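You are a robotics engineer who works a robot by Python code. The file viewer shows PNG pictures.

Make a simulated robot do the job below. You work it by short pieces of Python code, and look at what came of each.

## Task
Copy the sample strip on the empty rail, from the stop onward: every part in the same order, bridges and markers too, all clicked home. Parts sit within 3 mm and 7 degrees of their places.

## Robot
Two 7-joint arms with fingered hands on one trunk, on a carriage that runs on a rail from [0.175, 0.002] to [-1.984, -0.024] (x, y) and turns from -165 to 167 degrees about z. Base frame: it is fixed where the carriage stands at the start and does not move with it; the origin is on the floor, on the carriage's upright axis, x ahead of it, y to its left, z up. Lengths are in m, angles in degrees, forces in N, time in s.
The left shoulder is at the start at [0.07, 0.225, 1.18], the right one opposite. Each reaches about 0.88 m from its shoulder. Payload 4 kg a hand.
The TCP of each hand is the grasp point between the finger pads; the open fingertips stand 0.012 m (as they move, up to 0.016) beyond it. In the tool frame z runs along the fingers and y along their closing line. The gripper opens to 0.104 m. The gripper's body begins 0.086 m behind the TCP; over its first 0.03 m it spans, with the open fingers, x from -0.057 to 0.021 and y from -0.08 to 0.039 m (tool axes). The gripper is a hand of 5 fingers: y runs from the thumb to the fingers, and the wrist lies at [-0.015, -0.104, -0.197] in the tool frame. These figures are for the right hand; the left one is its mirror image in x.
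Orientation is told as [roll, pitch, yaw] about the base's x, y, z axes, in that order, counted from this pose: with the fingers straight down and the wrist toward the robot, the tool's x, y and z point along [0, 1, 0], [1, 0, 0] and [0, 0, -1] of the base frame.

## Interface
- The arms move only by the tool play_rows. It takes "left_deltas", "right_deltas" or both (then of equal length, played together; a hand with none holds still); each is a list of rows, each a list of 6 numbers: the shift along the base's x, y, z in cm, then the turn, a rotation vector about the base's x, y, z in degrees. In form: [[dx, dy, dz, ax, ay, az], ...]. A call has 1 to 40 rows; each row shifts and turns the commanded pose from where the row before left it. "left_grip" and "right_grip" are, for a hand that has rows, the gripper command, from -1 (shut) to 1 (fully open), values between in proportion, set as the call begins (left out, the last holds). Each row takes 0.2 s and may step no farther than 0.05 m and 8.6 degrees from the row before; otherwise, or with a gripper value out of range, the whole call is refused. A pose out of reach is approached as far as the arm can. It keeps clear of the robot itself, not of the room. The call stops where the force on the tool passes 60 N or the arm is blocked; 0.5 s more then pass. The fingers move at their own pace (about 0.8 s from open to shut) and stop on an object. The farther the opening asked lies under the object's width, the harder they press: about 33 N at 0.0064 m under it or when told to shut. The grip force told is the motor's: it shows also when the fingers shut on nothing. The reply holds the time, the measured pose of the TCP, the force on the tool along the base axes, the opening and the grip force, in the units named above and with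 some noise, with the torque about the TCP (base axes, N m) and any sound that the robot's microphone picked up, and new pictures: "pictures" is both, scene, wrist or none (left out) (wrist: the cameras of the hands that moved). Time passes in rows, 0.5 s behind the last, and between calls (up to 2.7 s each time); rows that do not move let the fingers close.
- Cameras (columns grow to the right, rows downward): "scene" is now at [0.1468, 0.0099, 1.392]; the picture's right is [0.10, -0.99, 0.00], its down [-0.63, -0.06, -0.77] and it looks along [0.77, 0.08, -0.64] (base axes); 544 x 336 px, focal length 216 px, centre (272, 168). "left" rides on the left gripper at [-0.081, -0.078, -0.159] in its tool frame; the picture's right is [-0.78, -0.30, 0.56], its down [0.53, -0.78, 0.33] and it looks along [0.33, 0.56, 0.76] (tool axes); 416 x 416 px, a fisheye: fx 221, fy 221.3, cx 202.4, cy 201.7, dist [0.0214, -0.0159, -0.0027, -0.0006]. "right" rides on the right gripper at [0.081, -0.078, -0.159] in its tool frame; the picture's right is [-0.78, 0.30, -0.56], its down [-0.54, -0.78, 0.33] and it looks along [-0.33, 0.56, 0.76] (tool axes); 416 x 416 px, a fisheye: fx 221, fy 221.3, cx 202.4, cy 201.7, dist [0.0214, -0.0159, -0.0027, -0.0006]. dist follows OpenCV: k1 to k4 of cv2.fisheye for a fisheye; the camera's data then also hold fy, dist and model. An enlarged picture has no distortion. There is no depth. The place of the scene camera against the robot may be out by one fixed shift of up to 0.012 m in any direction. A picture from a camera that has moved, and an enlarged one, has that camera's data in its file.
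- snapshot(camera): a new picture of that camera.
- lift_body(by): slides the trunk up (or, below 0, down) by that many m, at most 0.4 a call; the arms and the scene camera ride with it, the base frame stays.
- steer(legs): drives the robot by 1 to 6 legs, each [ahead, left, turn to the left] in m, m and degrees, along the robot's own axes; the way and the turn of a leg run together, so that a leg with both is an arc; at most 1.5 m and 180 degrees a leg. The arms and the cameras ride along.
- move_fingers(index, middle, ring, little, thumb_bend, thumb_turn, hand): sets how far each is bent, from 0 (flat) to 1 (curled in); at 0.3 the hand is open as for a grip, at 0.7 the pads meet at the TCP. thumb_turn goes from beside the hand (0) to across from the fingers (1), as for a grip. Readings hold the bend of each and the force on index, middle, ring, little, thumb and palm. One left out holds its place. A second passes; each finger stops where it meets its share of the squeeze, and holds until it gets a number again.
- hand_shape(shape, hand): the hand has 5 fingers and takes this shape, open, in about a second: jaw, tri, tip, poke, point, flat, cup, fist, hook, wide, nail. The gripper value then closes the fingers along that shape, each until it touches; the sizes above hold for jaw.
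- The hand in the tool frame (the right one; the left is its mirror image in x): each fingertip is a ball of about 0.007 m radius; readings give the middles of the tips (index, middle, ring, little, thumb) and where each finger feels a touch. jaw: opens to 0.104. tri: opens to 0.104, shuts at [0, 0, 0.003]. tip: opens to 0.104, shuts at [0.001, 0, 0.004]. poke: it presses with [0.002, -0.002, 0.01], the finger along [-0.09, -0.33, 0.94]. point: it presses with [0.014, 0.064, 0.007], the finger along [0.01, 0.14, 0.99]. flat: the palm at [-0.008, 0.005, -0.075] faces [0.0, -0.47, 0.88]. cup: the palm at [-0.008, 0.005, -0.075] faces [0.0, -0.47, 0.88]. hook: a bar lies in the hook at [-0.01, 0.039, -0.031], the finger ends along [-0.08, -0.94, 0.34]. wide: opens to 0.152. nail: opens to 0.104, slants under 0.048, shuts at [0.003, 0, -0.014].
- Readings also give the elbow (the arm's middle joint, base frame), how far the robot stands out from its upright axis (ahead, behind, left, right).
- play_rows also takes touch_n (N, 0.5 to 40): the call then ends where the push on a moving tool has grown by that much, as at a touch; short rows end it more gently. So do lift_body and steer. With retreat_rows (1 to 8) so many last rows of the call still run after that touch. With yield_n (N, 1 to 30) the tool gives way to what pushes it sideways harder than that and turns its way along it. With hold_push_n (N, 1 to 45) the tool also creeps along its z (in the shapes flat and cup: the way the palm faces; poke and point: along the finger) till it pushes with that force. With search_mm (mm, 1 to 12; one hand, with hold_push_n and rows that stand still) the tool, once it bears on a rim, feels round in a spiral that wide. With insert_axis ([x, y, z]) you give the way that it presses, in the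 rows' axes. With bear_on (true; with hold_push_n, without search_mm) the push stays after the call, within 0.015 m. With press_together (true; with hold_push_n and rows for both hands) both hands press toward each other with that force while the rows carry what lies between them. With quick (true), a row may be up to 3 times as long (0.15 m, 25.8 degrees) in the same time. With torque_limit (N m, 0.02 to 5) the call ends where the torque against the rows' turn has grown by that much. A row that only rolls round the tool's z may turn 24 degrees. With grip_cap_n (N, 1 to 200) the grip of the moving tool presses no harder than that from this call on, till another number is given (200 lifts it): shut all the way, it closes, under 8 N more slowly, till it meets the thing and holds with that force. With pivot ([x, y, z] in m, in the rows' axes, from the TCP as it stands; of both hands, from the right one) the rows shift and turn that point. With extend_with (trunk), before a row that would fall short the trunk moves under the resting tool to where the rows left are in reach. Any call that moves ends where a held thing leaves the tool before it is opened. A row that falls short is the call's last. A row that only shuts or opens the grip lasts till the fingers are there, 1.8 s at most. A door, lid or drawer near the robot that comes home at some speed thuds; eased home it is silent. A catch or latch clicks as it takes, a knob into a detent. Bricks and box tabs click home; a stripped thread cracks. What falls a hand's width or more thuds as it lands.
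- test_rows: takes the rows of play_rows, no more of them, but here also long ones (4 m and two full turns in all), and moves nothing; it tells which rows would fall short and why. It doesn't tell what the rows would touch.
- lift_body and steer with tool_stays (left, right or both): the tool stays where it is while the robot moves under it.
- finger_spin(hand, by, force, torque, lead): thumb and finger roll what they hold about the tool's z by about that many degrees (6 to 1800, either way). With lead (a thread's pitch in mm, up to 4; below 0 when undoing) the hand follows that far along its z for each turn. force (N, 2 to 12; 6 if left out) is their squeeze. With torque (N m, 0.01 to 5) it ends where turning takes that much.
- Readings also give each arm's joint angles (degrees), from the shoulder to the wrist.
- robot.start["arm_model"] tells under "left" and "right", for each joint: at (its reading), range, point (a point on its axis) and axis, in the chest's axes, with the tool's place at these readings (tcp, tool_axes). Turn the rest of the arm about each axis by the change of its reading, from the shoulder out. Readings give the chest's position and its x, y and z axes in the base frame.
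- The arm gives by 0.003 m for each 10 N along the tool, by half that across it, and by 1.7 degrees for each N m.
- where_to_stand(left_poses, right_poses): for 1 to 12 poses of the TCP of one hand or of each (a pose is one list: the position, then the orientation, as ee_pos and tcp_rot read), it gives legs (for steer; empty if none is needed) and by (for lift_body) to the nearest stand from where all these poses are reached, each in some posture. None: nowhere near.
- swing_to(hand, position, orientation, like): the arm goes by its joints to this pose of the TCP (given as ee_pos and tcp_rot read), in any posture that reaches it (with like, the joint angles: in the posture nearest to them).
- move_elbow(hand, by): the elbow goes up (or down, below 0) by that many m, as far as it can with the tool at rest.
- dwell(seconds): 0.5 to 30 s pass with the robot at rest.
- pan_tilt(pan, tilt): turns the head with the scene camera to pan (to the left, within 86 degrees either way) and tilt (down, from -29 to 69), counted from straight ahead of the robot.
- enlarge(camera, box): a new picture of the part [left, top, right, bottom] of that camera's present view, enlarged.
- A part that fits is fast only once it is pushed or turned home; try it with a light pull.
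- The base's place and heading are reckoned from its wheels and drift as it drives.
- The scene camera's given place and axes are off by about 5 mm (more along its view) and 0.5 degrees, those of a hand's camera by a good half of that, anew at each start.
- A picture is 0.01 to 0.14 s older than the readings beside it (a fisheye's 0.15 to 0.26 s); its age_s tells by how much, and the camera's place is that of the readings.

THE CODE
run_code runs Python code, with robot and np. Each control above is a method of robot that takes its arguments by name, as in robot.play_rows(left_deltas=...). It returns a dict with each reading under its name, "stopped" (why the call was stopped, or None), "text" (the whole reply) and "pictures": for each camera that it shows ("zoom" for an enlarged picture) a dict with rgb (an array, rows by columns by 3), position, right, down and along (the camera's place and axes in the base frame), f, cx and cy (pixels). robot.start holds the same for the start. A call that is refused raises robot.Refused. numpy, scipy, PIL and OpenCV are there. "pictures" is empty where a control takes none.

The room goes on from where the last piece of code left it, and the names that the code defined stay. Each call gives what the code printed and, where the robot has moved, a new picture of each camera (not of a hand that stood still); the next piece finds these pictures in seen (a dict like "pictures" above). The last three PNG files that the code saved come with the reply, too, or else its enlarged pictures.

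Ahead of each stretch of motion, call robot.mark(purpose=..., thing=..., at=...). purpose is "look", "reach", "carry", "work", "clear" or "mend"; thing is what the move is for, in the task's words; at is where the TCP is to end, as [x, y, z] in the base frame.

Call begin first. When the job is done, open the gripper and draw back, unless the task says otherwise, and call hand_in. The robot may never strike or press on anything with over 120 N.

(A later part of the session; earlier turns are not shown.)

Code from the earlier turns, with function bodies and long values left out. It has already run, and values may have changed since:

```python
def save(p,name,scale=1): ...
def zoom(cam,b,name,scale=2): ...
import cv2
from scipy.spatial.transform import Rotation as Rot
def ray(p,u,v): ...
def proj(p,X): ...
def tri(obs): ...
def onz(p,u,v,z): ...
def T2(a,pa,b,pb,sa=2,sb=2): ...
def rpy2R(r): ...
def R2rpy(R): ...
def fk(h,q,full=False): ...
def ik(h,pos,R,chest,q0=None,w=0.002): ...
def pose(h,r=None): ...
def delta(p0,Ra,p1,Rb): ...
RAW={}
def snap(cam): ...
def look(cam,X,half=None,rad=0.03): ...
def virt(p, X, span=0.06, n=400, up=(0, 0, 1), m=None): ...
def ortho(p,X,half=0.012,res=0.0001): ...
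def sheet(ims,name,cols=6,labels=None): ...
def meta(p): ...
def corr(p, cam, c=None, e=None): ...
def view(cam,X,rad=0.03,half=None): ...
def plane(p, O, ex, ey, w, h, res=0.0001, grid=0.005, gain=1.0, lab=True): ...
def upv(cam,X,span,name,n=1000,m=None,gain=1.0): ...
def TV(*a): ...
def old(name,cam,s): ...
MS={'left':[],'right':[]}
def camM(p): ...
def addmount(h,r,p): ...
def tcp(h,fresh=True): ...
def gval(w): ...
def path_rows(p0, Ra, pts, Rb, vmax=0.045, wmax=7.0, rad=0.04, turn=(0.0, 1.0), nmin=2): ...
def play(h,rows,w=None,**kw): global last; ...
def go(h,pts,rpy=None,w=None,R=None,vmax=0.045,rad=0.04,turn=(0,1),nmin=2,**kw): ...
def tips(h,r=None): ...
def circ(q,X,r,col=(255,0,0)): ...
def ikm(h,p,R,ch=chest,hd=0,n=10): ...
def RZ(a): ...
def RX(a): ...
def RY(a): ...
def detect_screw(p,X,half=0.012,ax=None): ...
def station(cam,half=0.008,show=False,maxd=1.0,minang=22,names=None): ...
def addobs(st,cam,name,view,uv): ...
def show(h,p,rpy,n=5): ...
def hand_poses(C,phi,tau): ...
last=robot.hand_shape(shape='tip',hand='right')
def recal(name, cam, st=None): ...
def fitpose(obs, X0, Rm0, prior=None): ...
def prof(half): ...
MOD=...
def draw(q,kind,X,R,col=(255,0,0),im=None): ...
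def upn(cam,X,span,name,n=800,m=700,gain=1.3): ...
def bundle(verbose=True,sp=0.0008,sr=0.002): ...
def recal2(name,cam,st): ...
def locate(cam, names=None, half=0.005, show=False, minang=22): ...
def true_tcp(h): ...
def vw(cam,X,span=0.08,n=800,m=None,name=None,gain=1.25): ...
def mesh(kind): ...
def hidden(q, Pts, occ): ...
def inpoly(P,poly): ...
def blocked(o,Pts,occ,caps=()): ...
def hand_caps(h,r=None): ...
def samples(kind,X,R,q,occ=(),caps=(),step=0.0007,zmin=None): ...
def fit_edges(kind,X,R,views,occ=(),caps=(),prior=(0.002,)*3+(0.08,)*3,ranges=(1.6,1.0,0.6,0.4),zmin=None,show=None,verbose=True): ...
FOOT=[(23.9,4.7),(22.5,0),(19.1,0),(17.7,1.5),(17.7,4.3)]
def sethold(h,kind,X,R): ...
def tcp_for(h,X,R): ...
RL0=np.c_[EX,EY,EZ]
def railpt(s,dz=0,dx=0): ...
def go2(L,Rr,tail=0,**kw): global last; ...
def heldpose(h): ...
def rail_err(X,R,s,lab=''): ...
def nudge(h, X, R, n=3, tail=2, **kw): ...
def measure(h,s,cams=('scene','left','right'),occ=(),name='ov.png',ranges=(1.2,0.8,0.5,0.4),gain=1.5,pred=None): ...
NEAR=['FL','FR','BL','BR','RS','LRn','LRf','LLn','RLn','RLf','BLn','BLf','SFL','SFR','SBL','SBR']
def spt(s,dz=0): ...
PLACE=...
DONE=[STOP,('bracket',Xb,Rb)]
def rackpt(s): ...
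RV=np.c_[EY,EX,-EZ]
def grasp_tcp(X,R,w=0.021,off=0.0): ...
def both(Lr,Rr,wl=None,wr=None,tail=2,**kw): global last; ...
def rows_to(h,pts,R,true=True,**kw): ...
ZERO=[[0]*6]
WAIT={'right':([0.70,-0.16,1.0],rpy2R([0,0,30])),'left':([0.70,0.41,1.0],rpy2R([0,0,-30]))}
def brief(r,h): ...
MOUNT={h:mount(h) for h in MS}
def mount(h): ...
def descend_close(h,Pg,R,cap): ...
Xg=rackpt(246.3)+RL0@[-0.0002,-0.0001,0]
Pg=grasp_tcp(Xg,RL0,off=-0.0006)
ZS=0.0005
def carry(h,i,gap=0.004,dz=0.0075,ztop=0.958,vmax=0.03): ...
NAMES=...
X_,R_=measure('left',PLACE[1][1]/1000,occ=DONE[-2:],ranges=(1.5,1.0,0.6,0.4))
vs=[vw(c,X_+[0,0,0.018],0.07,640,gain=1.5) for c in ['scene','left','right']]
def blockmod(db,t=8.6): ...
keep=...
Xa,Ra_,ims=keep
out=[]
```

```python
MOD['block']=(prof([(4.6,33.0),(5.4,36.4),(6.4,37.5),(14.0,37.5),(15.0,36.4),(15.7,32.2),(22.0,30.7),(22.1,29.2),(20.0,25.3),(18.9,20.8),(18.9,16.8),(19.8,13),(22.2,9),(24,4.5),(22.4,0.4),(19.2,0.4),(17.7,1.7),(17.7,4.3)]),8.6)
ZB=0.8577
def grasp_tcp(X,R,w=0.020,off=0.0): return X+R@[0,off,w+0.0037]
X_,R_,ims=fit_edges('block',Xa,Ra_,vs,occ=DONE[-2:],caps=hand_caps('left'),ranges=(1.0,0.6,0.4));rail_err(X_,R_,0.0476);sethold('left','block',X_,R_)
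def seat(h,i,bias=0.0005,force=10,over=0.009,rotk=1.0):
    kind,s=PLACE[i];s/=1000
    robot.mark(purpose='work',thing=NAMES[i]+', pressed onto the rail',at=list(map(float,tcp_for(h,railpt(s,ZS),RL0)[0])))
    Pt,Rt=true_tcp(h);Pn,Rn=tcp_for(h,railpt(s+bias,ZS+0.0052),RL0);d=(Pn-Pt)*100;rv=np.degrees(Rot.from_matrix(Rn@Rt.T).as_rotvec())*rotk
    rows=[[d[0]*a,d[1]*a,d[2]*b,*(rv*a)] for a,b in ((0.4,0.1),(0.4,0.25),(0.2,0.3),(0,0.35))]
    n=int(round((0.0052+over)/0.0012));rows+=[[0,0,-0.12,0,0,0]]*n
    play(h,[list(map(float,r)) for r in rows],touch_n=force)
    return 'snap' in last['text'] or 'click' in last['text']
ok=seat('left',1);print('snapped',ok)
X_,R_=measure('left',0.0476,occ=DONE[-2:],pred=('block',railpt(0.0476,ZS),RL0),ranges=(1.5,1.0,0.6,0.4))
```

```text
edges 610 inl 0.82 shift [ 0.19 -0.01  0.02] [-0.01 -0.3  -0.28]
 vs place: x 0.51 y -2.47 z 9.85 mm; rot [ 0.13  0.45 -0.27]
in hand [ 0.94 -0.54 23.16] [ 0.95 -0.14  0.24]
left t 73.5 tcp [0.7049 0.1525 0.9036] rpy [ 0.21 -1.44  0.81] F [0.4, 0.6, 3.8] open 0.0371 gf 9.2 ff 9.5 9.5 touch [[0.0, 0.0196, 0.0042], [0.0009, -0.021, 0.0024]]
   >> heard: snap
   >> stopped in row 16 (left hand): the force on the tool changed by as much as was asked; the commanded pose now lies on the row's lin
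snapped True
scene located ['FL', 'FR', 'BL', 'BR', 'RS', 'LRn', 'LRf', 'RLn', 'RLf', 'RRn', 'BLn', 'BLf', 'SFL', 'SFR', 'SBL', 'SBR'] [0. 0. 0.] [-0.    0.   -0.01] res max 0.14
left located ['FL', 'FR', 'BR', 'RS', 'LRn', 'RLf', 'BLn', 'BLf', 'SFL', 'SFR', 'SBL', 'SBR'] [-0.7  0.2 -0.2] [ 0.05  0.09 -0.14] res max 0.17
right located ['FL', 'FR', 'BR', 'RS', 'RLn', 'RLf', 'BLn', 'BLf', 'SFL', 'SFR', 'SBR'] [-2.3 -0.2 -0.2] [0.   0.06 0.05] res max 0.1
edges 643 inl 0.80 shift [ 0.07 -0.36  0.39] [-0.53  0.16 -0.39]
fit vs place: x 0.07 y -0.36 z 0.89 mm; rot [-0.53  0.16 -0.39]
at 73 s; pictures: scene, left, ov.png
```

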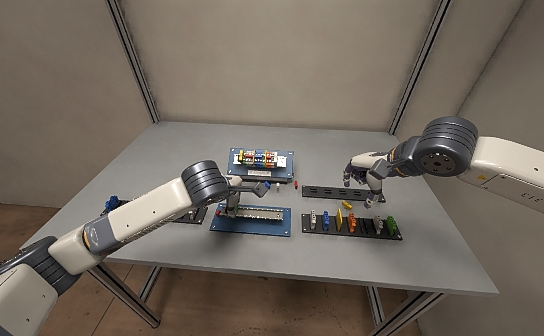

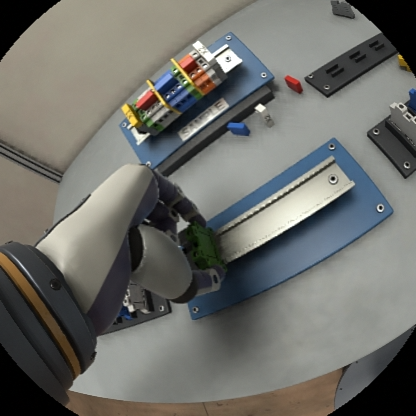

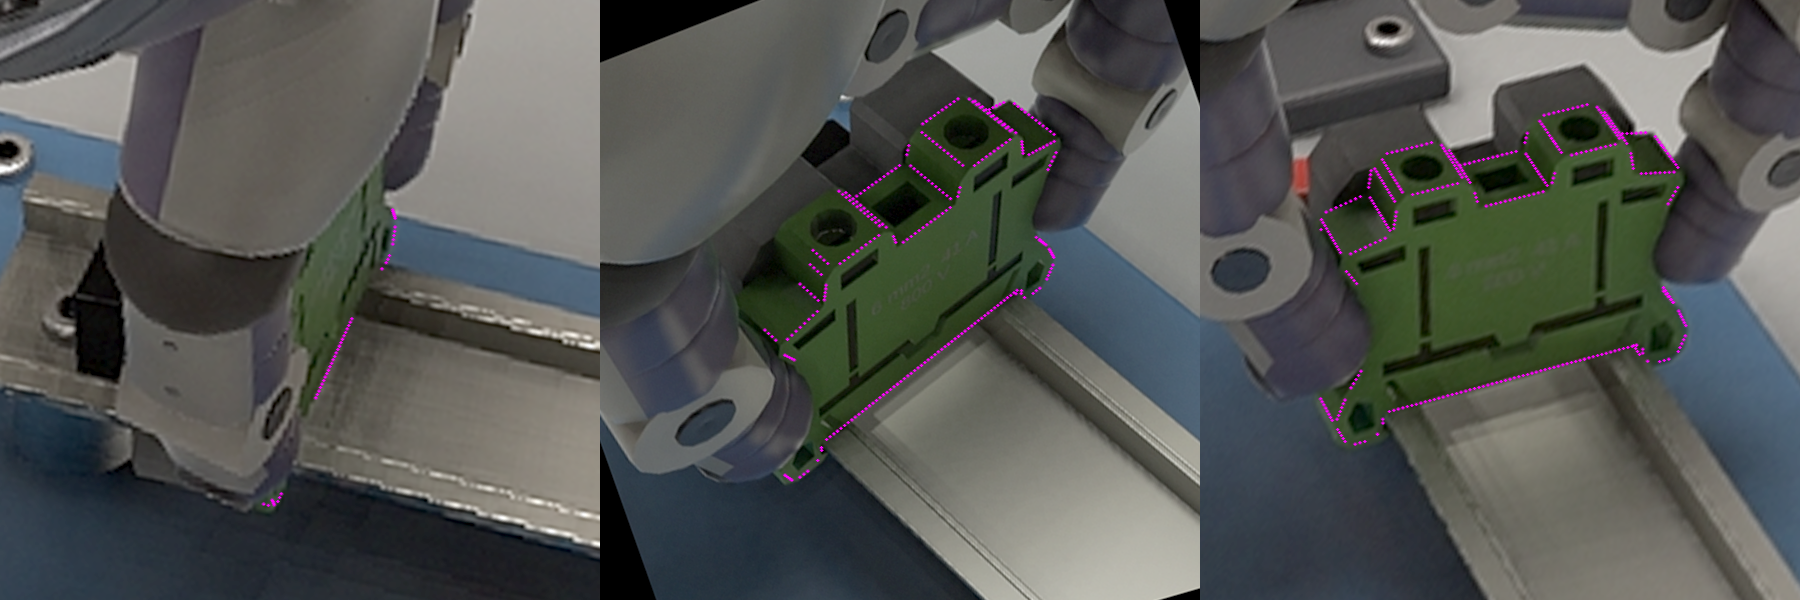

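```python
DONE.append(('block',railpt(0.0476,ZS),RL0))
def cmd_pose(h):
    P,R=true_tcp(h);F=np.array(last[h+'_ft_force']);F=np.where(np.abs(F)>1.5,F,0);return P-F/np.array([4000,4000,2500]),R
def leave_rows(h,Pg,Rg,ztop=0.945,vmax=0.035):
    P,R=cmd_pose(h)
    return ZERO*2+path_rows(P,R,[[P[0],P[1],ztop],[Pg[0],Pg[1],ztop],Pg],Rg,vmax=vmax,rad=0.03,turn=(0.15,0.8))
def check_grasp(h,kind,Xn,w,off,name='ov.png',zmin=0.012):
    locate(h,names=None)
    vs=[vw(h,Xn+[0,0,0.022],0.085,560,gain=1.4)]
    X,R,ims=fit_edges(kind,Xn,RL0,vs,caps=hand_caps(h),prior=(0.001,0.0005,0.0002,0.01,0.003,0.01),zmin=zmin,ranges=(1.2,0.8,0.5))
    Pg=grasp_tcp(X,RL0,w=w,off=off);Pt,Rt=true_tcp(h);e=RL0.T@(Pt-Pg)*1000;print('tcp vs grasp point mm',np.round(e,2),np.round(np.degrees(Rot.from_matrix(Rt@RV.T).as_rotvec()),2))
    return X,Pg,e,ims
def grasp(h,kind,Xn,w=0.020,off=-0.0006,cap=10,tol=(1.6,0.8,2.0)):
    X,Pg,e,ims=check_grasp(h,kind,Xn,w,off)
    if np.any(np.abs(e)>np.array(tol)):
        d=-RL0@e/10;play(h,[list(map(float,d*0.5))+[0,0,0]]*2)
    play(h,ZERO*2,w=0.0,grip_cap_n=cap)
    locate(h,names=None)
    vs=[vw(h,X+[0,0,0.022],0.085,560,gain=1.4)]
    X,R,im2=fit_edges(kind,X,RL0,vs,caps=hand_caps(h),prior=(0.001,0.0005,0.0002,0.02,0.02,0.02),zmin=0.012,ranges=(1.2,0.8,0.5))
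    sethold(h,kind,X,R);sheet(ims+im2,'ov2.png',2)
    return X,R
Xn=rackpt(174.3);Pg=grasp_tcp(Xn,RL0,off=-0.0006)
robot.mark(purpose='reach',thing=NAMES[2],at=list(map(float,Pg)))
play('left',leave_rows('left',Pg,RV)+ZERO*2,w=0.060)
X_,Pg,e,ims=check_grasp('left','block',Xn,0.020,-0.0006)
for c in ['scene','right']: locate(c,names=NEAR)
vs=[vw(c,railpt(0.0476,0.016),0.075,560,gain=1.4) for c in ['scene','left','right']]
Xa,Ra_,im2=fit_edges('block',railpt(0.0476,ZS),RL0,vs,occ=DONE[:2],ranges=(1.0,0.6,0.4));rail_err(Xa,Ra_,0.0476)
sheet(ims+im2,'ov.png',4)
```

```text
left t 77.9 tcp [0.6995 0.2801 0.879 ] rpy [0.03 0.47 0.63] F [-0.3, 1.0, 0.7] open 0.06 gf 0.0 ff 0.1 0.1 touch []
left located ['FL', 'BL', 'LRn', 'LRf', 'SFL', 'SBL'] [-0.9  1.8  0.6] [ 0.04 -0.07 -0.08] res max 0.08
edges 258 inl 0.86 shift [-0.16 -0.21 -0.01] [-0.21  0.02 -0.36]
tcp vs grasp point mm [-2.75  1.83 -1.6 ] [ 0.06  0.4  -0.09]
scene located ['FL', 'FR', 'BL', 'BR', 'RS', 'LRn', 'LRf', 'RLn', 'RLf', 'BLn', 'BLf', 'SFL', 'SFR', 'SBL', 'SBR'] [ 0. -0. -0.] [-0.    0.   -0.01] res max 0.16
right located ['FL', 'FR', 'BR', 'RS', 'RLn', 'RLf', 'BLn', 'BLf', 'SFL', 'SFR', 'SBR'] [-1.7 -1.4  1.4] [-0.   -0.05  0.01] res max 0.09
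edges 1013 inl 0.85 shift [-0.14 -0.21  0.32] [-0.17  0.28 -0.44]
 vs place: x -0.14 y -0.21 z 0.82 mm; rot [-0.17  0.28 -0.44]
at 78 s; pictures: scene, left
```

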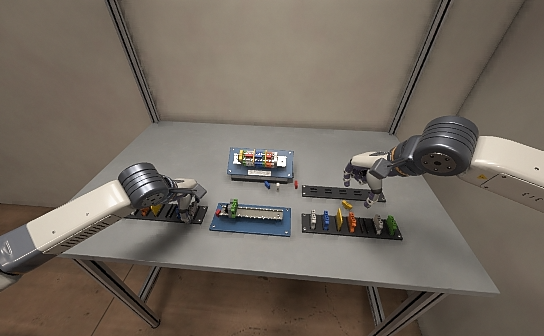

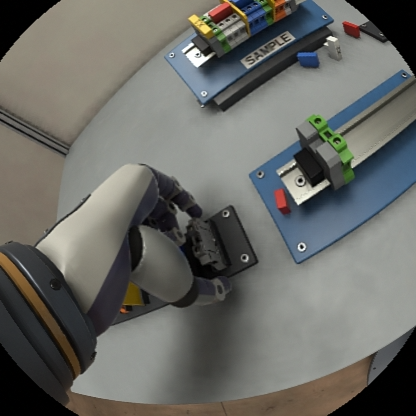

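```python
CMD={}
def track(h,rows,stopped):
    if h not in CMD: return
    P,R=CMD[h]
    for r in rows: P=P+np.array(r[:3])/100;R=Rot.from_rotvec(np.radians(r[3:])).as_matrix()@R
    if stopped: P=P.copy();P[2]=last[h+'_ee_pos'][2]-0.0005-max(0,last[h+'_ft_force'][2])/2500
    CMD[h]=(P,R)
def blend(h,k=0.4):
    Pt,Rt=true_tcp(h)
    if h not in CMD: CMD[h]=(Pt,Rt);return
    P,R=CMD[h];print('  true-cmd',np.round((Pt-P)*1000,1))
    CMD[h]=(P+k*(Pt-P),Rot.from_rotvec(k*Rot.from_matrix(Rt@R.T).as_rotvec()).as_matrix()@R)
def play(h,rows,w=None,**kw):
    global last
    rows=[list(map(float,r)) for r in rows];a={h+'_deltas':rows}
    if w is not None: a[h+'_grip']=gval(w)
    last=robot.play_rows(**a,**kw);track(h,rows,last['stopped']);return brief(last,h)
def both(Lr,Rr,wl=None,wr=None,tail=2,**kw):
    global last
    n=max(len(Lr),len(Rr))+tail;Lr=Lr+[[0]*6]*(n-len(Lr));Rr=Rr+[[0]*6]*(n-len(Rr))
    t=robot.test_rows(left_deltas=Lr,right_deltas=Rr)['text']
    if not t.startswith('every'): print('NOT PLAYED',t);raise RuntimeError('reach')
    a=dict(left_deltas=Lr,right_deltas=Rr)
    if wl is not None: a['left_grip']=gval(wl)
    if wr is not None: a['right_grip']=gval(wr)
    last=robot.play_rows(**a,**kw);track('left',Lr,last['stopped']);track('right',Rr,last['stopped']);print(n,'rows');brief(last,'left');brief(last,'right')
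def leave_rows(h,Pg,Rg,ztop=0.945,vmax=0.035):
    P,R=CMD[h]
    return ZERO*2+path_rows(P,R,[[P[0],P[1],ztop],[Pg[0],Pg[1],ztop],Pg],Rg,vmax=vmax,rad=0.03,turn=(0.15,0.8))
def carry(h,i,gap=0.004,dz=0.0075,ztop=0.958,vmax=0.03):
    kind,s=PLACE[i];s/=1000
    Ph,Rh=tcp_for(h,railpt(s-gap,ZS+dz),RL0);P0,Ra=CMD[h]
    robot.mark(purpose='carry',thing=NAMES[i],at=list(map(float,tcp_for(h,railpt(s,ZS),RL0)[0])))
    pts=[[P0[0],P0[1],ztop],[Ph[0],Ph[1]-0.006,ztop],Ph+[0,-0.003,0.012],Ph]
    rows=[[0,0,0.3,0,0,0]]+path_rows(P0+[0,0,0.003],Ra,pts,Rh,vmax=vmax,rad=0.028)+ZERO*2
    play(h,rows)
def hover_measure(h,i,cams=('scene','left','right')):
    X,R=measure(h,PLACE[i][1]/1000,cams=cams,occ=DONE[-2:],ranges=(2,1.5,1.0,0.6,0.4));sethold(h,PLACE[i][0],X,R);blend(h)
    return rail_err(X,R,PLACE[i][1]/1000)
blend('left');blend('right')
grasp('left','block',Xn);blend('left')
carry('left',2)
d,a=hover_measure('left',2)
```

```text
left located ['FL', 'BL', 'LRn', 'LRf', 'SFL', 'SBL'] [-0.9  1.7  0.6] [ 0.04 -0.07 -0.08] res max 0.08
edges 258 inl 0.85 shift [-0.16 -0.22 -0.01] [-0.24  0.02 -0.35]
tcp vs grasp point mm [-2.76  1.84 -1.6 ] [ 0.06  0.4  -0.09]
left t 78.6 tcp [0.7033 0.2791 0.882 ] rpy [0.19 0.44 0.63] F [-0.1, 1.0, 0.6] open 0.06 gf 0.0 ff 0.0 0.0 touch []
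left t 80.7 tcp [0.7032 0.2794 0.8819] rpy [0.22 0.43 0.67] F [0.2, 0.1, -0.2] open 0.036 gf 10.3 ff 8.7 8.7 touch [[-0.0013, 0.0185, 0.0041], [0.0001, -0.0217, 0.0031]]
left located ['FL', 'BL', 'LRn', 'LRf', 'SFL', 'SBL'] [-0.9  0.4  0.1] [-0.02 -0.06 -0.07] res max 0.1
edges 154 inl 0.86 shift [-0.39 -0.04 -0.02] [-0.62  0.29 -0.8 ]
in hand [ 0.88 -0.98 24.43] [-0.08 -0.82  0.75]
  true-cmd [ 0.8 -0.4  0.7]
left t 83.7 tcp [0.706  0.1383 0.9141] rpy [0.67 0.39 1.71] F [-0.1, -0.5, 0.1] open 0.0361 gf 9.6 ff 9.1 9.1 touch [[-0.0008, 0.0197, 0.0044], [-0.0017, -0.0208, 0.0028]]
scene located ['FL', 'FR', 'BL', 'BR', 'RS', 'LRn', 'LRf', 'LLn', 'RLn', 'RLf', 'RRn', 'BLn', 'BLf', 'SFR', 'SBL', 'SBR'] [-0.1  0.  -0. ] [-0.02 -0.    0.01] res max 0.45
left located ['FL', 'FR', 'BR', 'RS', 'LRn', 'RLn', 'RLf', 'BLn', 'BLf', 'SFR', 'SBL', 'SBR'] [-0.6 -0.  -0.3] [ 0.03 -0.02 -0.14] res max 0.11
right located ['FL', 'FR', 'BR', 'RS', 'LRf', 'RLn', 'RLf', 'BLn', 'BLf', 'SFL', 'SFR', 'SBR'] [-1.5 -1.9  1.3] [ 0.01 -0.03  0.02] res max 0.1
edges 590 inl 0.88 shift [ 0.02 -0.97 -0.07] [-1.32  0.39  1.14]
fit vs place: x 0.95 y -7.04 z 9.15 mm; rot [-1.44  0.67  1.32]
in hand [-0.09 -0.97 24.48] [ 0.32 -2.13 -0.39]
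  true-cmd [ 1.1 -2.   1.2]
 vs place: x 0.95 y -7.04 z 9.15 mm; rot [-1.44  0.67  1.32]
at 84 s; pictures: scene, left, ov2.png, ov.png
```

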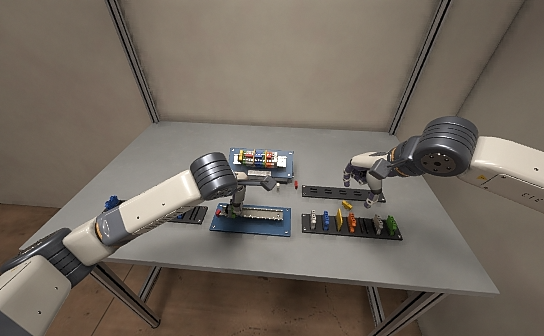

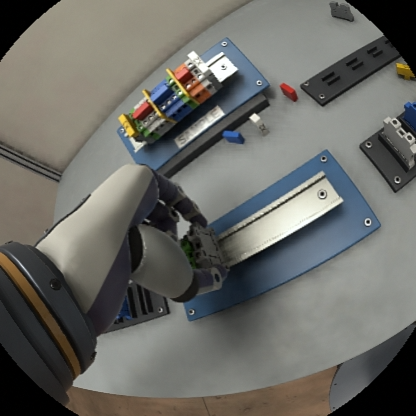

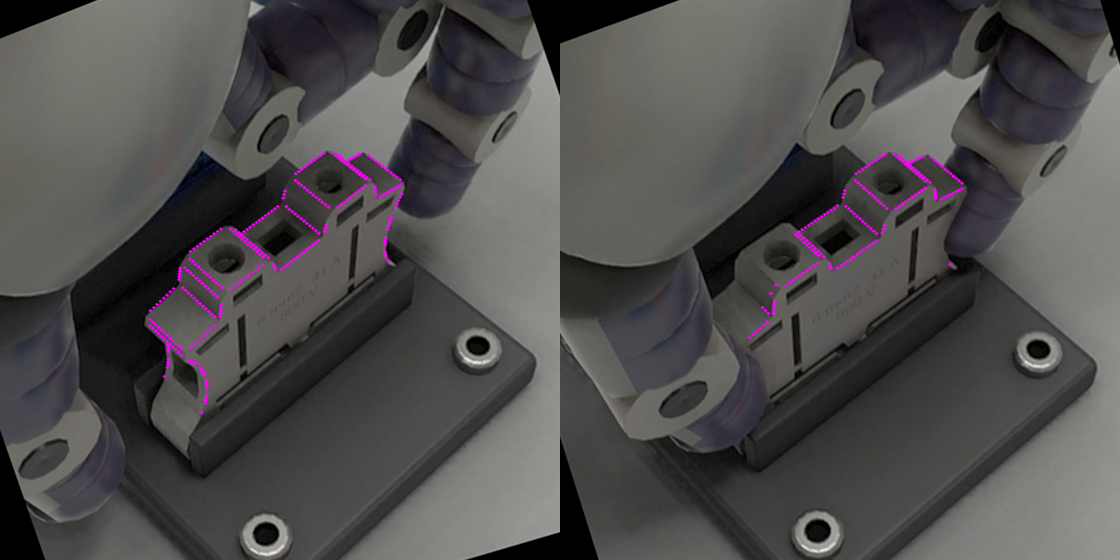

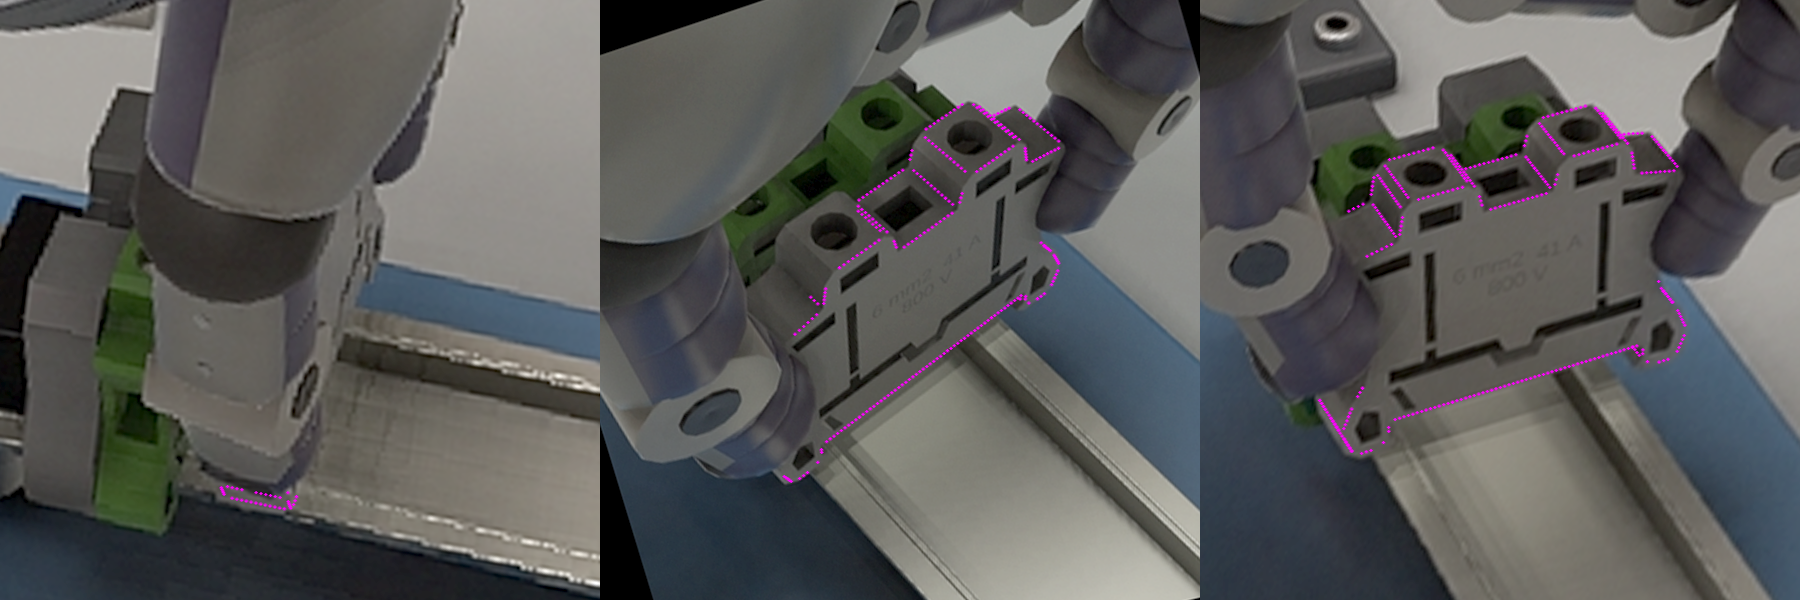

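```python
def slide_in(h,i,bias=0.0006,dz=0.0047):
    kind,s=PLACE[i];s/=1000
    Pt,Rt=true_tcp(h);Pn,Rn=tcp_for(h,railpt(s+bias,ZS+dz),RL0);d=(Pn-Pt)*100;rv=np.degrees(Rot.from_matrix(Rn@Rt.T).as_rotvec())
    rows=[[d[0]*a,d[1]*c,d[2]*a,*(rv*a)] for a,c in ((0.4,0.25),(0.45,0.35),(0.15,0.25),(0,0.15))]
    play(h,rows+ZERO)
def press(h,i,dx=0,dy=0,force=10,depth=0.015):
    kind,s=PLACE[i];s/=1000
    robot.mark(purpose='work',thing=NAMES[i]+', pressed onto the rail',at=list(map(float,tcp_for(h,railpt(s,ZS),RL0)[0])))
    rows=[[dx/20,dy/20,-0.06,0,0,0]]*2+[[0,0,-0.14,0,0,0]]*int(round(depth/0.0014))
    play(h,rows,touch_n=force)
    return 'snap' in last['text']
slide_in('left',2)
X_,R_=measure('left',0.0388,occ=DONE[-2:]);sethold('left','block',X_,R_)
```

```text
left t 84.9 tcp [0.7047 0.1453 0.9108] rpy [ 2.39 -0.26  0.13] F [-0.5, -3.2, 0.7] open 0.0362 gf 9.8 ff 9.0 9.2 touch [[-0.0013, 0.0188, 0.0047], [-0.0006, -0.0212, 0.0032]]
scene located ['FL', 'FR', 'BL', 'BR', 'RS', 'LRn', 'LRf', 'RLn', 'RLf', 'RRn', 'BLn', 'BLf', 'SFL', 'SFR', 'SBL', 'SBR'] [-0.  0.  0.] [-0.   -0.   -0.01] res max 0.15
left located ['FL', 'FR', 'BR', 'RS', 'LRn', 'RLn', 'RLf', 'BLn', 'BLf', 'SFR', 'SBL', 'SBR'] [-0.2 -0.2 -1. ] [ 0.05 -0.06 -0.1 ] res max 0.15
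right located ['FL', 'FR', 'BR', 'RS', 'RLn', 'RLf', 'BLn', 'BLf', 'SFL', 'SFR', 'SBR'] [-1.9 -1.6  1.2] [ 0.   -0.06  0.01] res max 0.11
edges 582 inl 0.83 shift [-0.02 -0.95  0.06] [-1.02 -0.02 -0.02]
fit vs place: x 0.62 y -0.23 z 5.24 mm; rot [-0.72 -0.03 -0.25]
in hand [-1.03 -0.99 24.38] [ 0.3  -3.16 -0.37]
at 85 s; pictures: scene, left, ov.png
```

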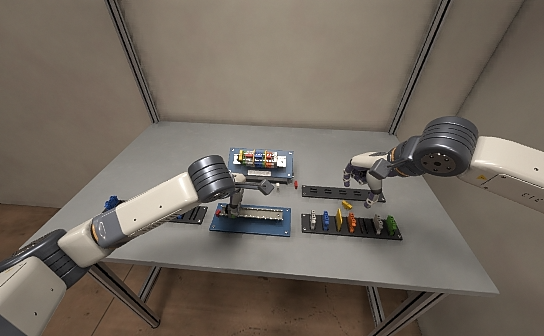

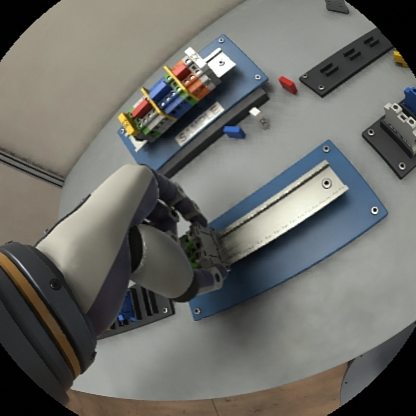

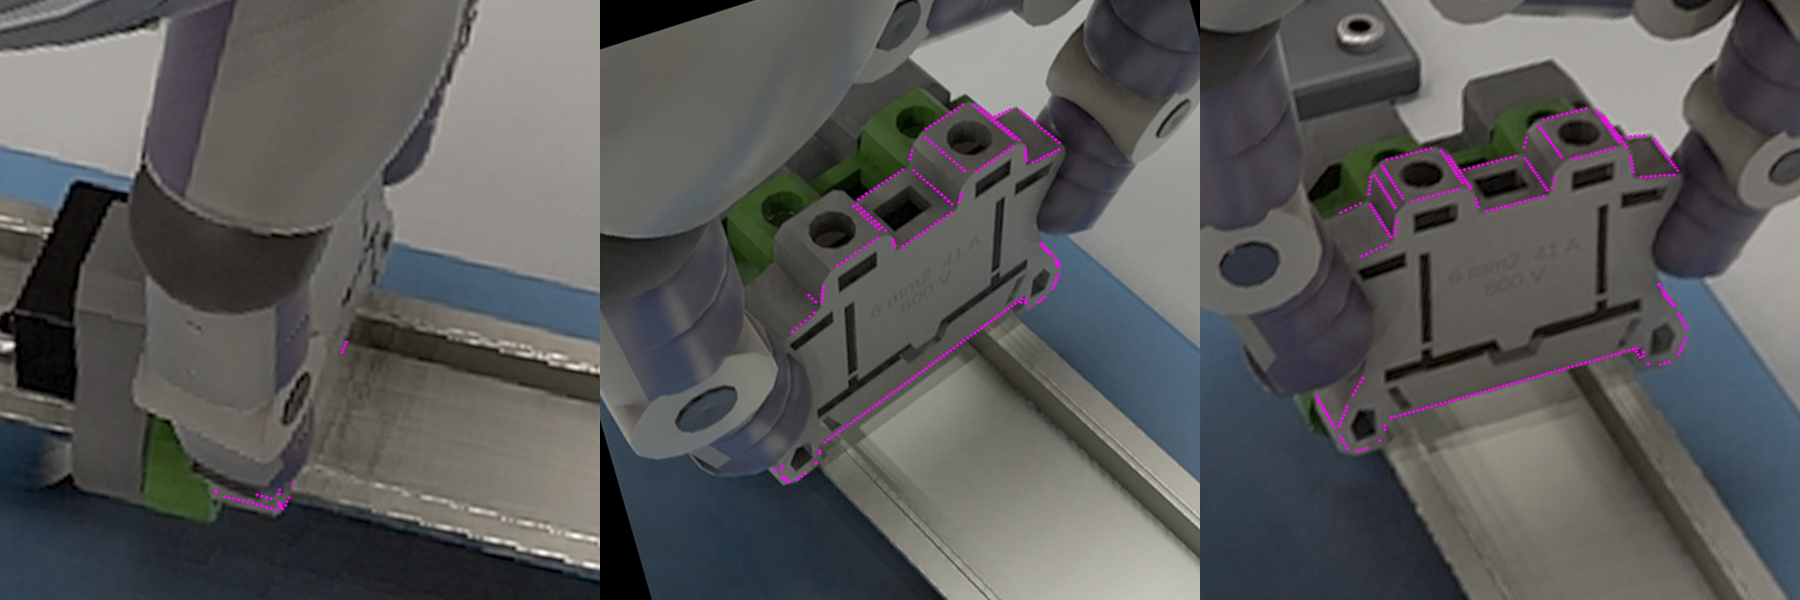

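```python
def verify(h,i,cams=('scene','left','right'),name='ov.png'):
    kind,s=PLACE[i];s/=1000
    X,R=measure(h,s,cams=cams,occ=DONE[-2:],pred=(kind,railpt(s,ZS+0.0002),RL0),ranges=(1.5,1.0,0.6,0.4),name=name)
    d=RL0.T@(X-railpt(s,ZS))*1000;a=np.degrees(Rot.from_matrix(RL0.T@R).as_rotvec())
    return np.all(np.abs(d)<[0.8,1.0,0.8]) and np.all(np.abs(a)<1.6)
def finish(h,i): DONE.append((PLACE[i][0],railpt(PLACE[i][1]/1000,ZS),RL0))
ok=press('left',2,dx=-0.5);ok2=verify('left',2);print(ok,ok2)
if ok and ok2:
    finish('left',2)
    Xn=rackpt(354.3);Pg=grasp_tcp(Xn,RL0,off=-0.0006)
    robot.mark(purpose='reach',thing=NAMES[3],at=list(map(float,Pg)))
    play('left',leave_rows('left',Pg,RV)+ZERO*2,w=0.060)
    X_,Pg,e,ims=check_grasp('left','block',Xn,0.020,-0.0006);blend('left');sheet(ims,'ov2.png',1)
```

```text
left t 87.6 tcp [0.7042 0.1451 0.9051] rpy [ 2.25 -0.59  0.24] F [0.7, -3.0, 1.8] open 0.0347 gf 9.7 ff 9.7 9.0 touch [[-0.0009, 0.0186, 0.0038], [-0.0004, -0.0205, 0.0026]]
   >> heard: snap
   >> stopped in row 11 (left hand): the force on the tool changed by as much as was asked; the commanded pose now lies on the row's lin
scene located ['FL', 'FR', 'BL', 'BR', 'RS', 'LRn', 'LRf', 'LLn', 'RLn', 'RLf', 'RRn', 'BLn', 'BLf', 'SFL', 'SFR', 'SBL', 'SBR'] [0. 0. 0.] [-0.    0.   -0.01] res max 0.19
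left located ['FL', 'FR', 'BR', 'RS', 'LRn', 'RLn', 'RLf', 'BLn', 'BLf', 'SFR', 'SBL', 'SBR'] [ 0.1 -0.3  0.2] [ 0.03  0.03 -0.09] res max 0.16
right located ['FL', 'FR', 'BR', 'RS', 'RLn', 'RLf', 'BLn', 'BLf', 'SFL', 'SFR', 'SBR'] [-1.2 -1.4  0.6] [-0.01 -0.02  0.02] res max 0.09
edges 573 inl 0.85 shift [-0.01 -0.48  0.22] [-0.67  0.19 -0.42]
fit vs place: x -0.01 y -0.48 z 0.92 mm; rot [-0.67  0.19 -0.42]
True True
left t 92.1 tcp [0.7023 0.4596 0.8808] rpy [-0.07 -0.28  0.76] F [0.0, 0.9, 0.7] open 0.0607 gf 0.0 ff 0.0 0.0 touch []
left located ['LRf', 'LLn', 'SFL'] [-0.9  0.3 -0.9] [-0.01 -0.03 -0.09] res max 0.05
edges 257 inl 0.75 shift [-0.26 -0.03 -0.04] [-0.22  0.02 -0.23]
tcp vs grasp point mm [ 2.01 -0.42 -1.4 ] [-0.08 -0.31  0.03]
  true-cmd [ 1.8 -0.4 -1.4]
at 92 s; pictures: scene, left, ov.png, ov2.png
```

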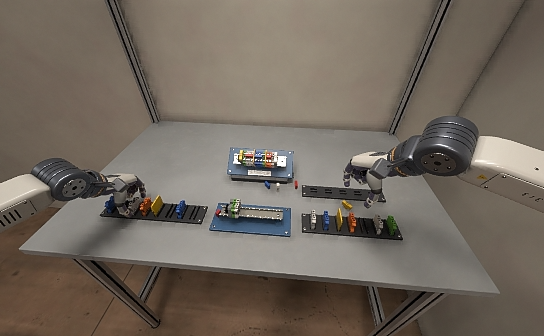

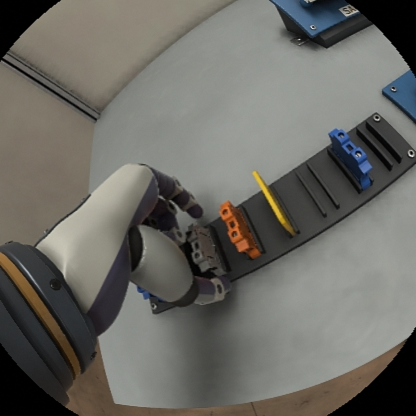

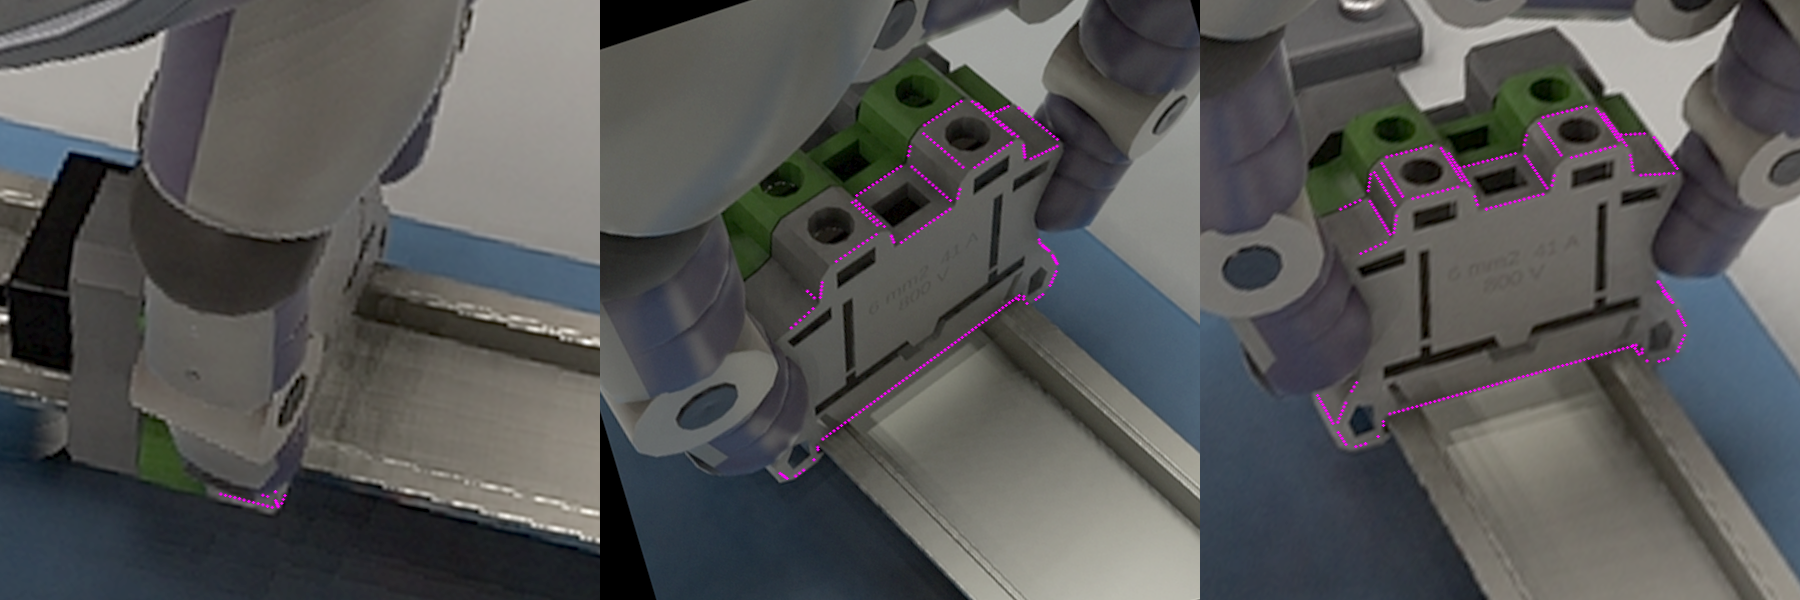

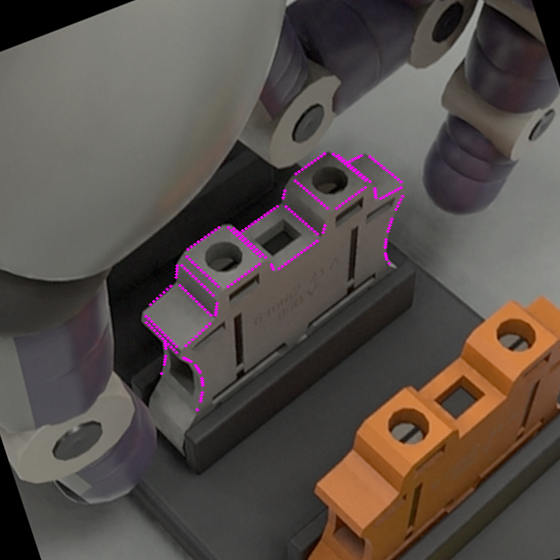

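```python
import io,contextlib
_locate=locate
def locate(cam,**kw):
    s=io.StringIO()
    with contextlib.redirect_stdout(s): e=_locate(cam,**kw)
    t=s.getvalue();n=t.count("'")//2;rm=float(t.split('res max')[1])
    if n<3 or rm>0.5: print(t.strip())
    return e
def place(h,i,cams=('scene','left','right'),gap=0.004,bias=0.0006):
    kind,s=PLACE[i];s/=1000
    carry(h,i,gap=gap)
    d,a=hover_measure(h,i,cams)
    if abs(d[0])>4 or not -10<d[1]<0 or not 5<d[2]<12.5 or np.abs(a).max()>5: print('CHECK hover');return False
    return place2(h,i,cams,bias)
def place2(h,i,cams=('scene','left','right'),bias=0.0006):
    kind,s=PLACE[i];s/=1000
    slide_in(h,i,bias=bias)
    X,R=measure(h,s,cams=cams,occ=DONE[-2:]);d,a=rail_err(X,R,s);F=last[h+'_ft_force']
    if abs(d[0])>2 or not -2.0<d[1]<0.8 or np.abs(a).max()>3.5 or abs(F[1])>8: print('CHECK slide');return False
    dy=0 if F[1]<-1.5 else max(0,-d[1])+0.2
    ok=press(h,i,dx=-d[0]*0.8,dy=dy);ok2=verify(h,i,cams);print('snap',ok,'seated',ok2)
    if ok and ok2: finish(h,i)
    return ok and ok2
grasp('left','block',Xn,tol=(2.5,0.8,2.0))
res=place('left',3)
```

```text
edges 257 inl 0.75 shift [-0.27 -0.02 -0.03] [-0.2   0.02 -0.25]
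tcp vs grasp point mm [ 2.02 -0.43 -1.4 ] [-0.08 -0.31  0.03]
left t 94.2 tcp [0.7022 0.4596 0.8811] rpy [-0.06 -0.29  0.77] F [0.6, 0.7, 0.4] open 0.0356 gf 10.0 ff 9.2 9.2 touch [[0.0002, 0.0195, 0.0038], [0.0011, -0.0222, 0.0033]]
edges 157 inl 0.85 shift [ 0.53 -0.07  0.01] [-0.53  0.13 -0.42]
in hand [ 0.83 -1.85 22.11] [ 0.45 -0.46  0.49]
left t 98.6 tcp [0.706  0.1319 0.9101] rpy [ 0.28 -0.24  0.98] F [-0.7, 0.1, -0.3] open 0.0342 gf 9.3 ff 9.2 9.2 touch [[-0.0001, 0.0188, 0.0037], [-0.0007, -0.0223, 0.0025]]
edges 546 inl 0.84 shift [ 1.18  0.38 -1.76] [-0.96 -0.25  0.26]
fit vs place: x 1.72 y -3.24 z 6.41 mm; rot [-1.13 -0.05  0.14]
in hand [ 1.19 -0.68 23.88] [ 0.2  -1.42  0.23]
  true-cmd [0.6 0.5 0.2]
 vs place: x 1.72 y -3.24 z 6.41 mm; rot [-1.13 -0.05  0.14]
left t 99.7 tcp [0.7042 0.1354 0.9093] rpy [ 1.85 -0.09  0.99] F [-0.3, -0.1, -0.8] open 0.0342 gf 10.0 ff 9.2 9.2 touch [[-0.0001, 0.0188, 0.0035], [0.0007, -0.0224, 0.0025]]
edges 551 inl 0.82 shift [-1.07 -0.63  1.45] [ 0.33  0.29 -0.04]
fit vs place: x -1.18 y -1.33 z 6.90 mm; rot [0.69 0.29 0.06]
 vs place: x -1.18 y -1.33 z 6.90 mm; rot [0.69 0.29 0.06]
left t 102.5 tcp [0.7052 0.1349 0.9033] rpy [ 1.57 -0.41  0.89] F [1.7, -1.4, 2.2] open 0.0339 gf 9.8 ff 9.9 9.5 touch [[0.0003, 0.0189, 0.003], [0.0001, -0.022, 0.0034]]
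   >> heard: snap
   >> stopped in row 11 (left hand): the force on the tool changed by as much as was asked; the commanded pose now lies on the row's lin
edges 547 inl 0.85 shift [ 0.11 -0.35  0.05] [-0.58  0.24  0.15]
fit vs place: x 0.11 y -0.35 z 0.75 mm; rot [-0.58  0.24  0.15]
snap True seated True
at 103 s; pictures: scene, left, ov2.png, ov.png
```

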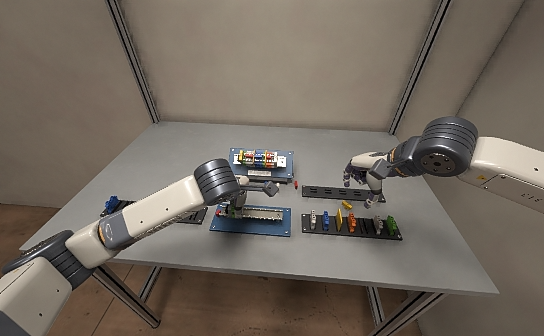

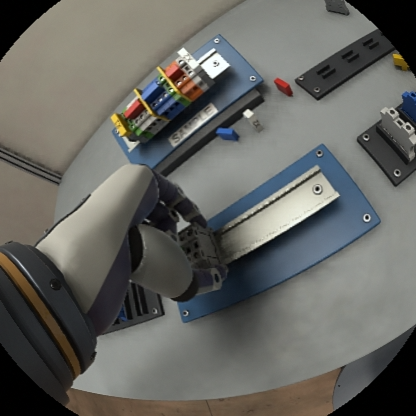

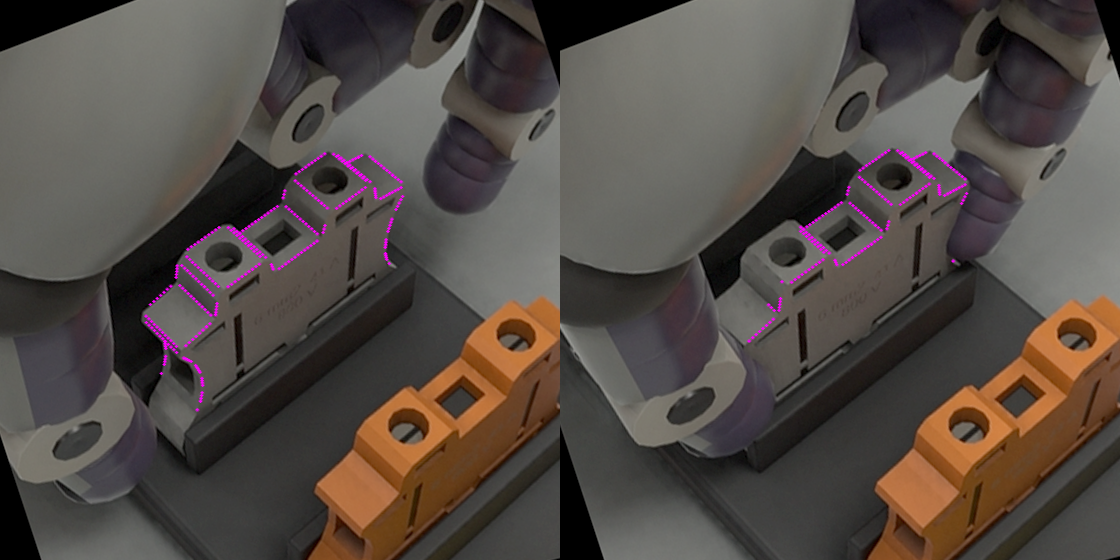

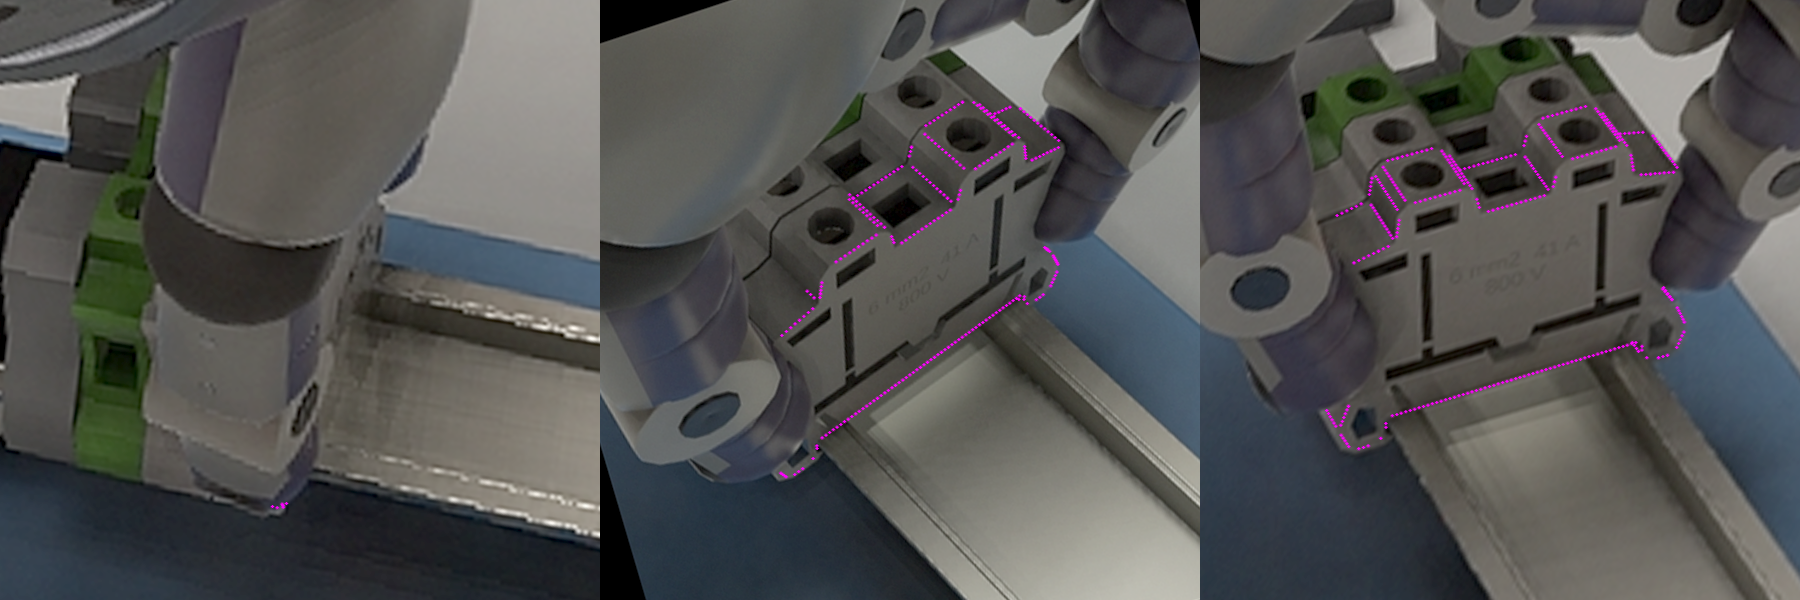

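```python
def hover_measure(h,i,cams=('scene','left','right')):
    for c in cams: locate(c,names=NEAR if c!='scene' else None)
    k,X,R=heldpose(h);rail_err(X,R,PLACE[i][1]/1000,'pred')
    vs=[vw(c,X+[0,0,0.016],0.075,600,gain=1.5) for c in cams]
    # tilt about the pinch line is the free one: fit about the pinch point
    best=None
    X,R,ims=fit_edges(k,X,R,vs,occ=DONE[-2:],caps=hand_caps(h),prior=(0.0006,0.0015,0.0004,0.06,0.02,0.03),ranges=(1.3,1.0,0.6,0.4))
    sheet(ims,'ov.png',3);sethold(h,k,X,R);blend(h)
    return rail_err(X,R,PLACE[i][1]/1000,'fit')
def switch(hoff,hon,Pg,Rg,thing,w=0.060,woff=0.060,wait=None,ztop=0.945):
    robot.mark(purpose='reach',thing=thing,at=list(map(float,Pg)))
    wait=wait or WAIT[hoff];P,R=CMD[hoff]
    ra=ZERO*2+path_rows(P,R,[[P[0],P[1],ztop+0.015],wait[0]],wait[1],vmax=0.04,rad=0.03,turn=(0.15,1))
    P,R=CMD[hon];rb=path_rows(P,R,[Pg+[0,0,0.065],Pg],Rg,vmax=0.025,turn=(0,0.7));rb=ZERO*max(5,len(ra)-len(rb))+rb
    if hoff=='left': both(ra,rb,wl=woff,wr=w)
    else: both(rb,ra,wl=w,wr=woff)
# is the block where the map has it?
vs=[vw(c,rackpt(-177.3)+[0,0,0.022],0.085,560,gain=1.3) for c in ['scene','left','right']]
X_,R_,ims=fit_edges('block',rackpt(-177.3),RL0,vs,prior=(0.001,0.001,0.0005,0.01,0.003,0.01),zmin=0.012,show='ov2.png')
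Xn=X_;Pg=grasp_tcp(Xn,RL0,off=-0.0006)
switch('left','right',Pg,RV,NAMES[4])
X_,Pg,e,ims=check_grasp('right','block',Xn,0.020,-0.0006);blend('right');locate('left');blend('left');sheet(ims,'ov.png',1)
```

```text
edges 779 inl 0.88 shift [-0.11 -0.17 -0.15] [-0.1   0.03  0.03]
16 rows
left t 106.7 tcp [0.7009 0.4096 0.9979] rpy [ -0.03   0.16 -29.49] F [-0.1, 0.8, -0.7] open 0.0613 gf 0.1 ff 0.1 0.0 touch []
right t 106.7 tcp [ 0.7071 -0.0714  0.8807] rpy [ 0.03 -0.    0.43] F [0.4, 0.0, 0.1] open 0.0594 gf 0.0 ff 0.1 0.0 touch []
edges 258 inl 0.79 shift [-0.02  0.19  0.  ] [ 0.06 -0.01  0.22]
tcp vs grasp point mm [ 0.99 -0.87 -1.16] [-0.01  0.   -0.18]
  true-cmd [ 1.  -0.7 -1.2]
  true-cmd [ 1.   1.  -1.8]
at 107 s; pictures: scene, right, left, ov2.png, ov.png
```

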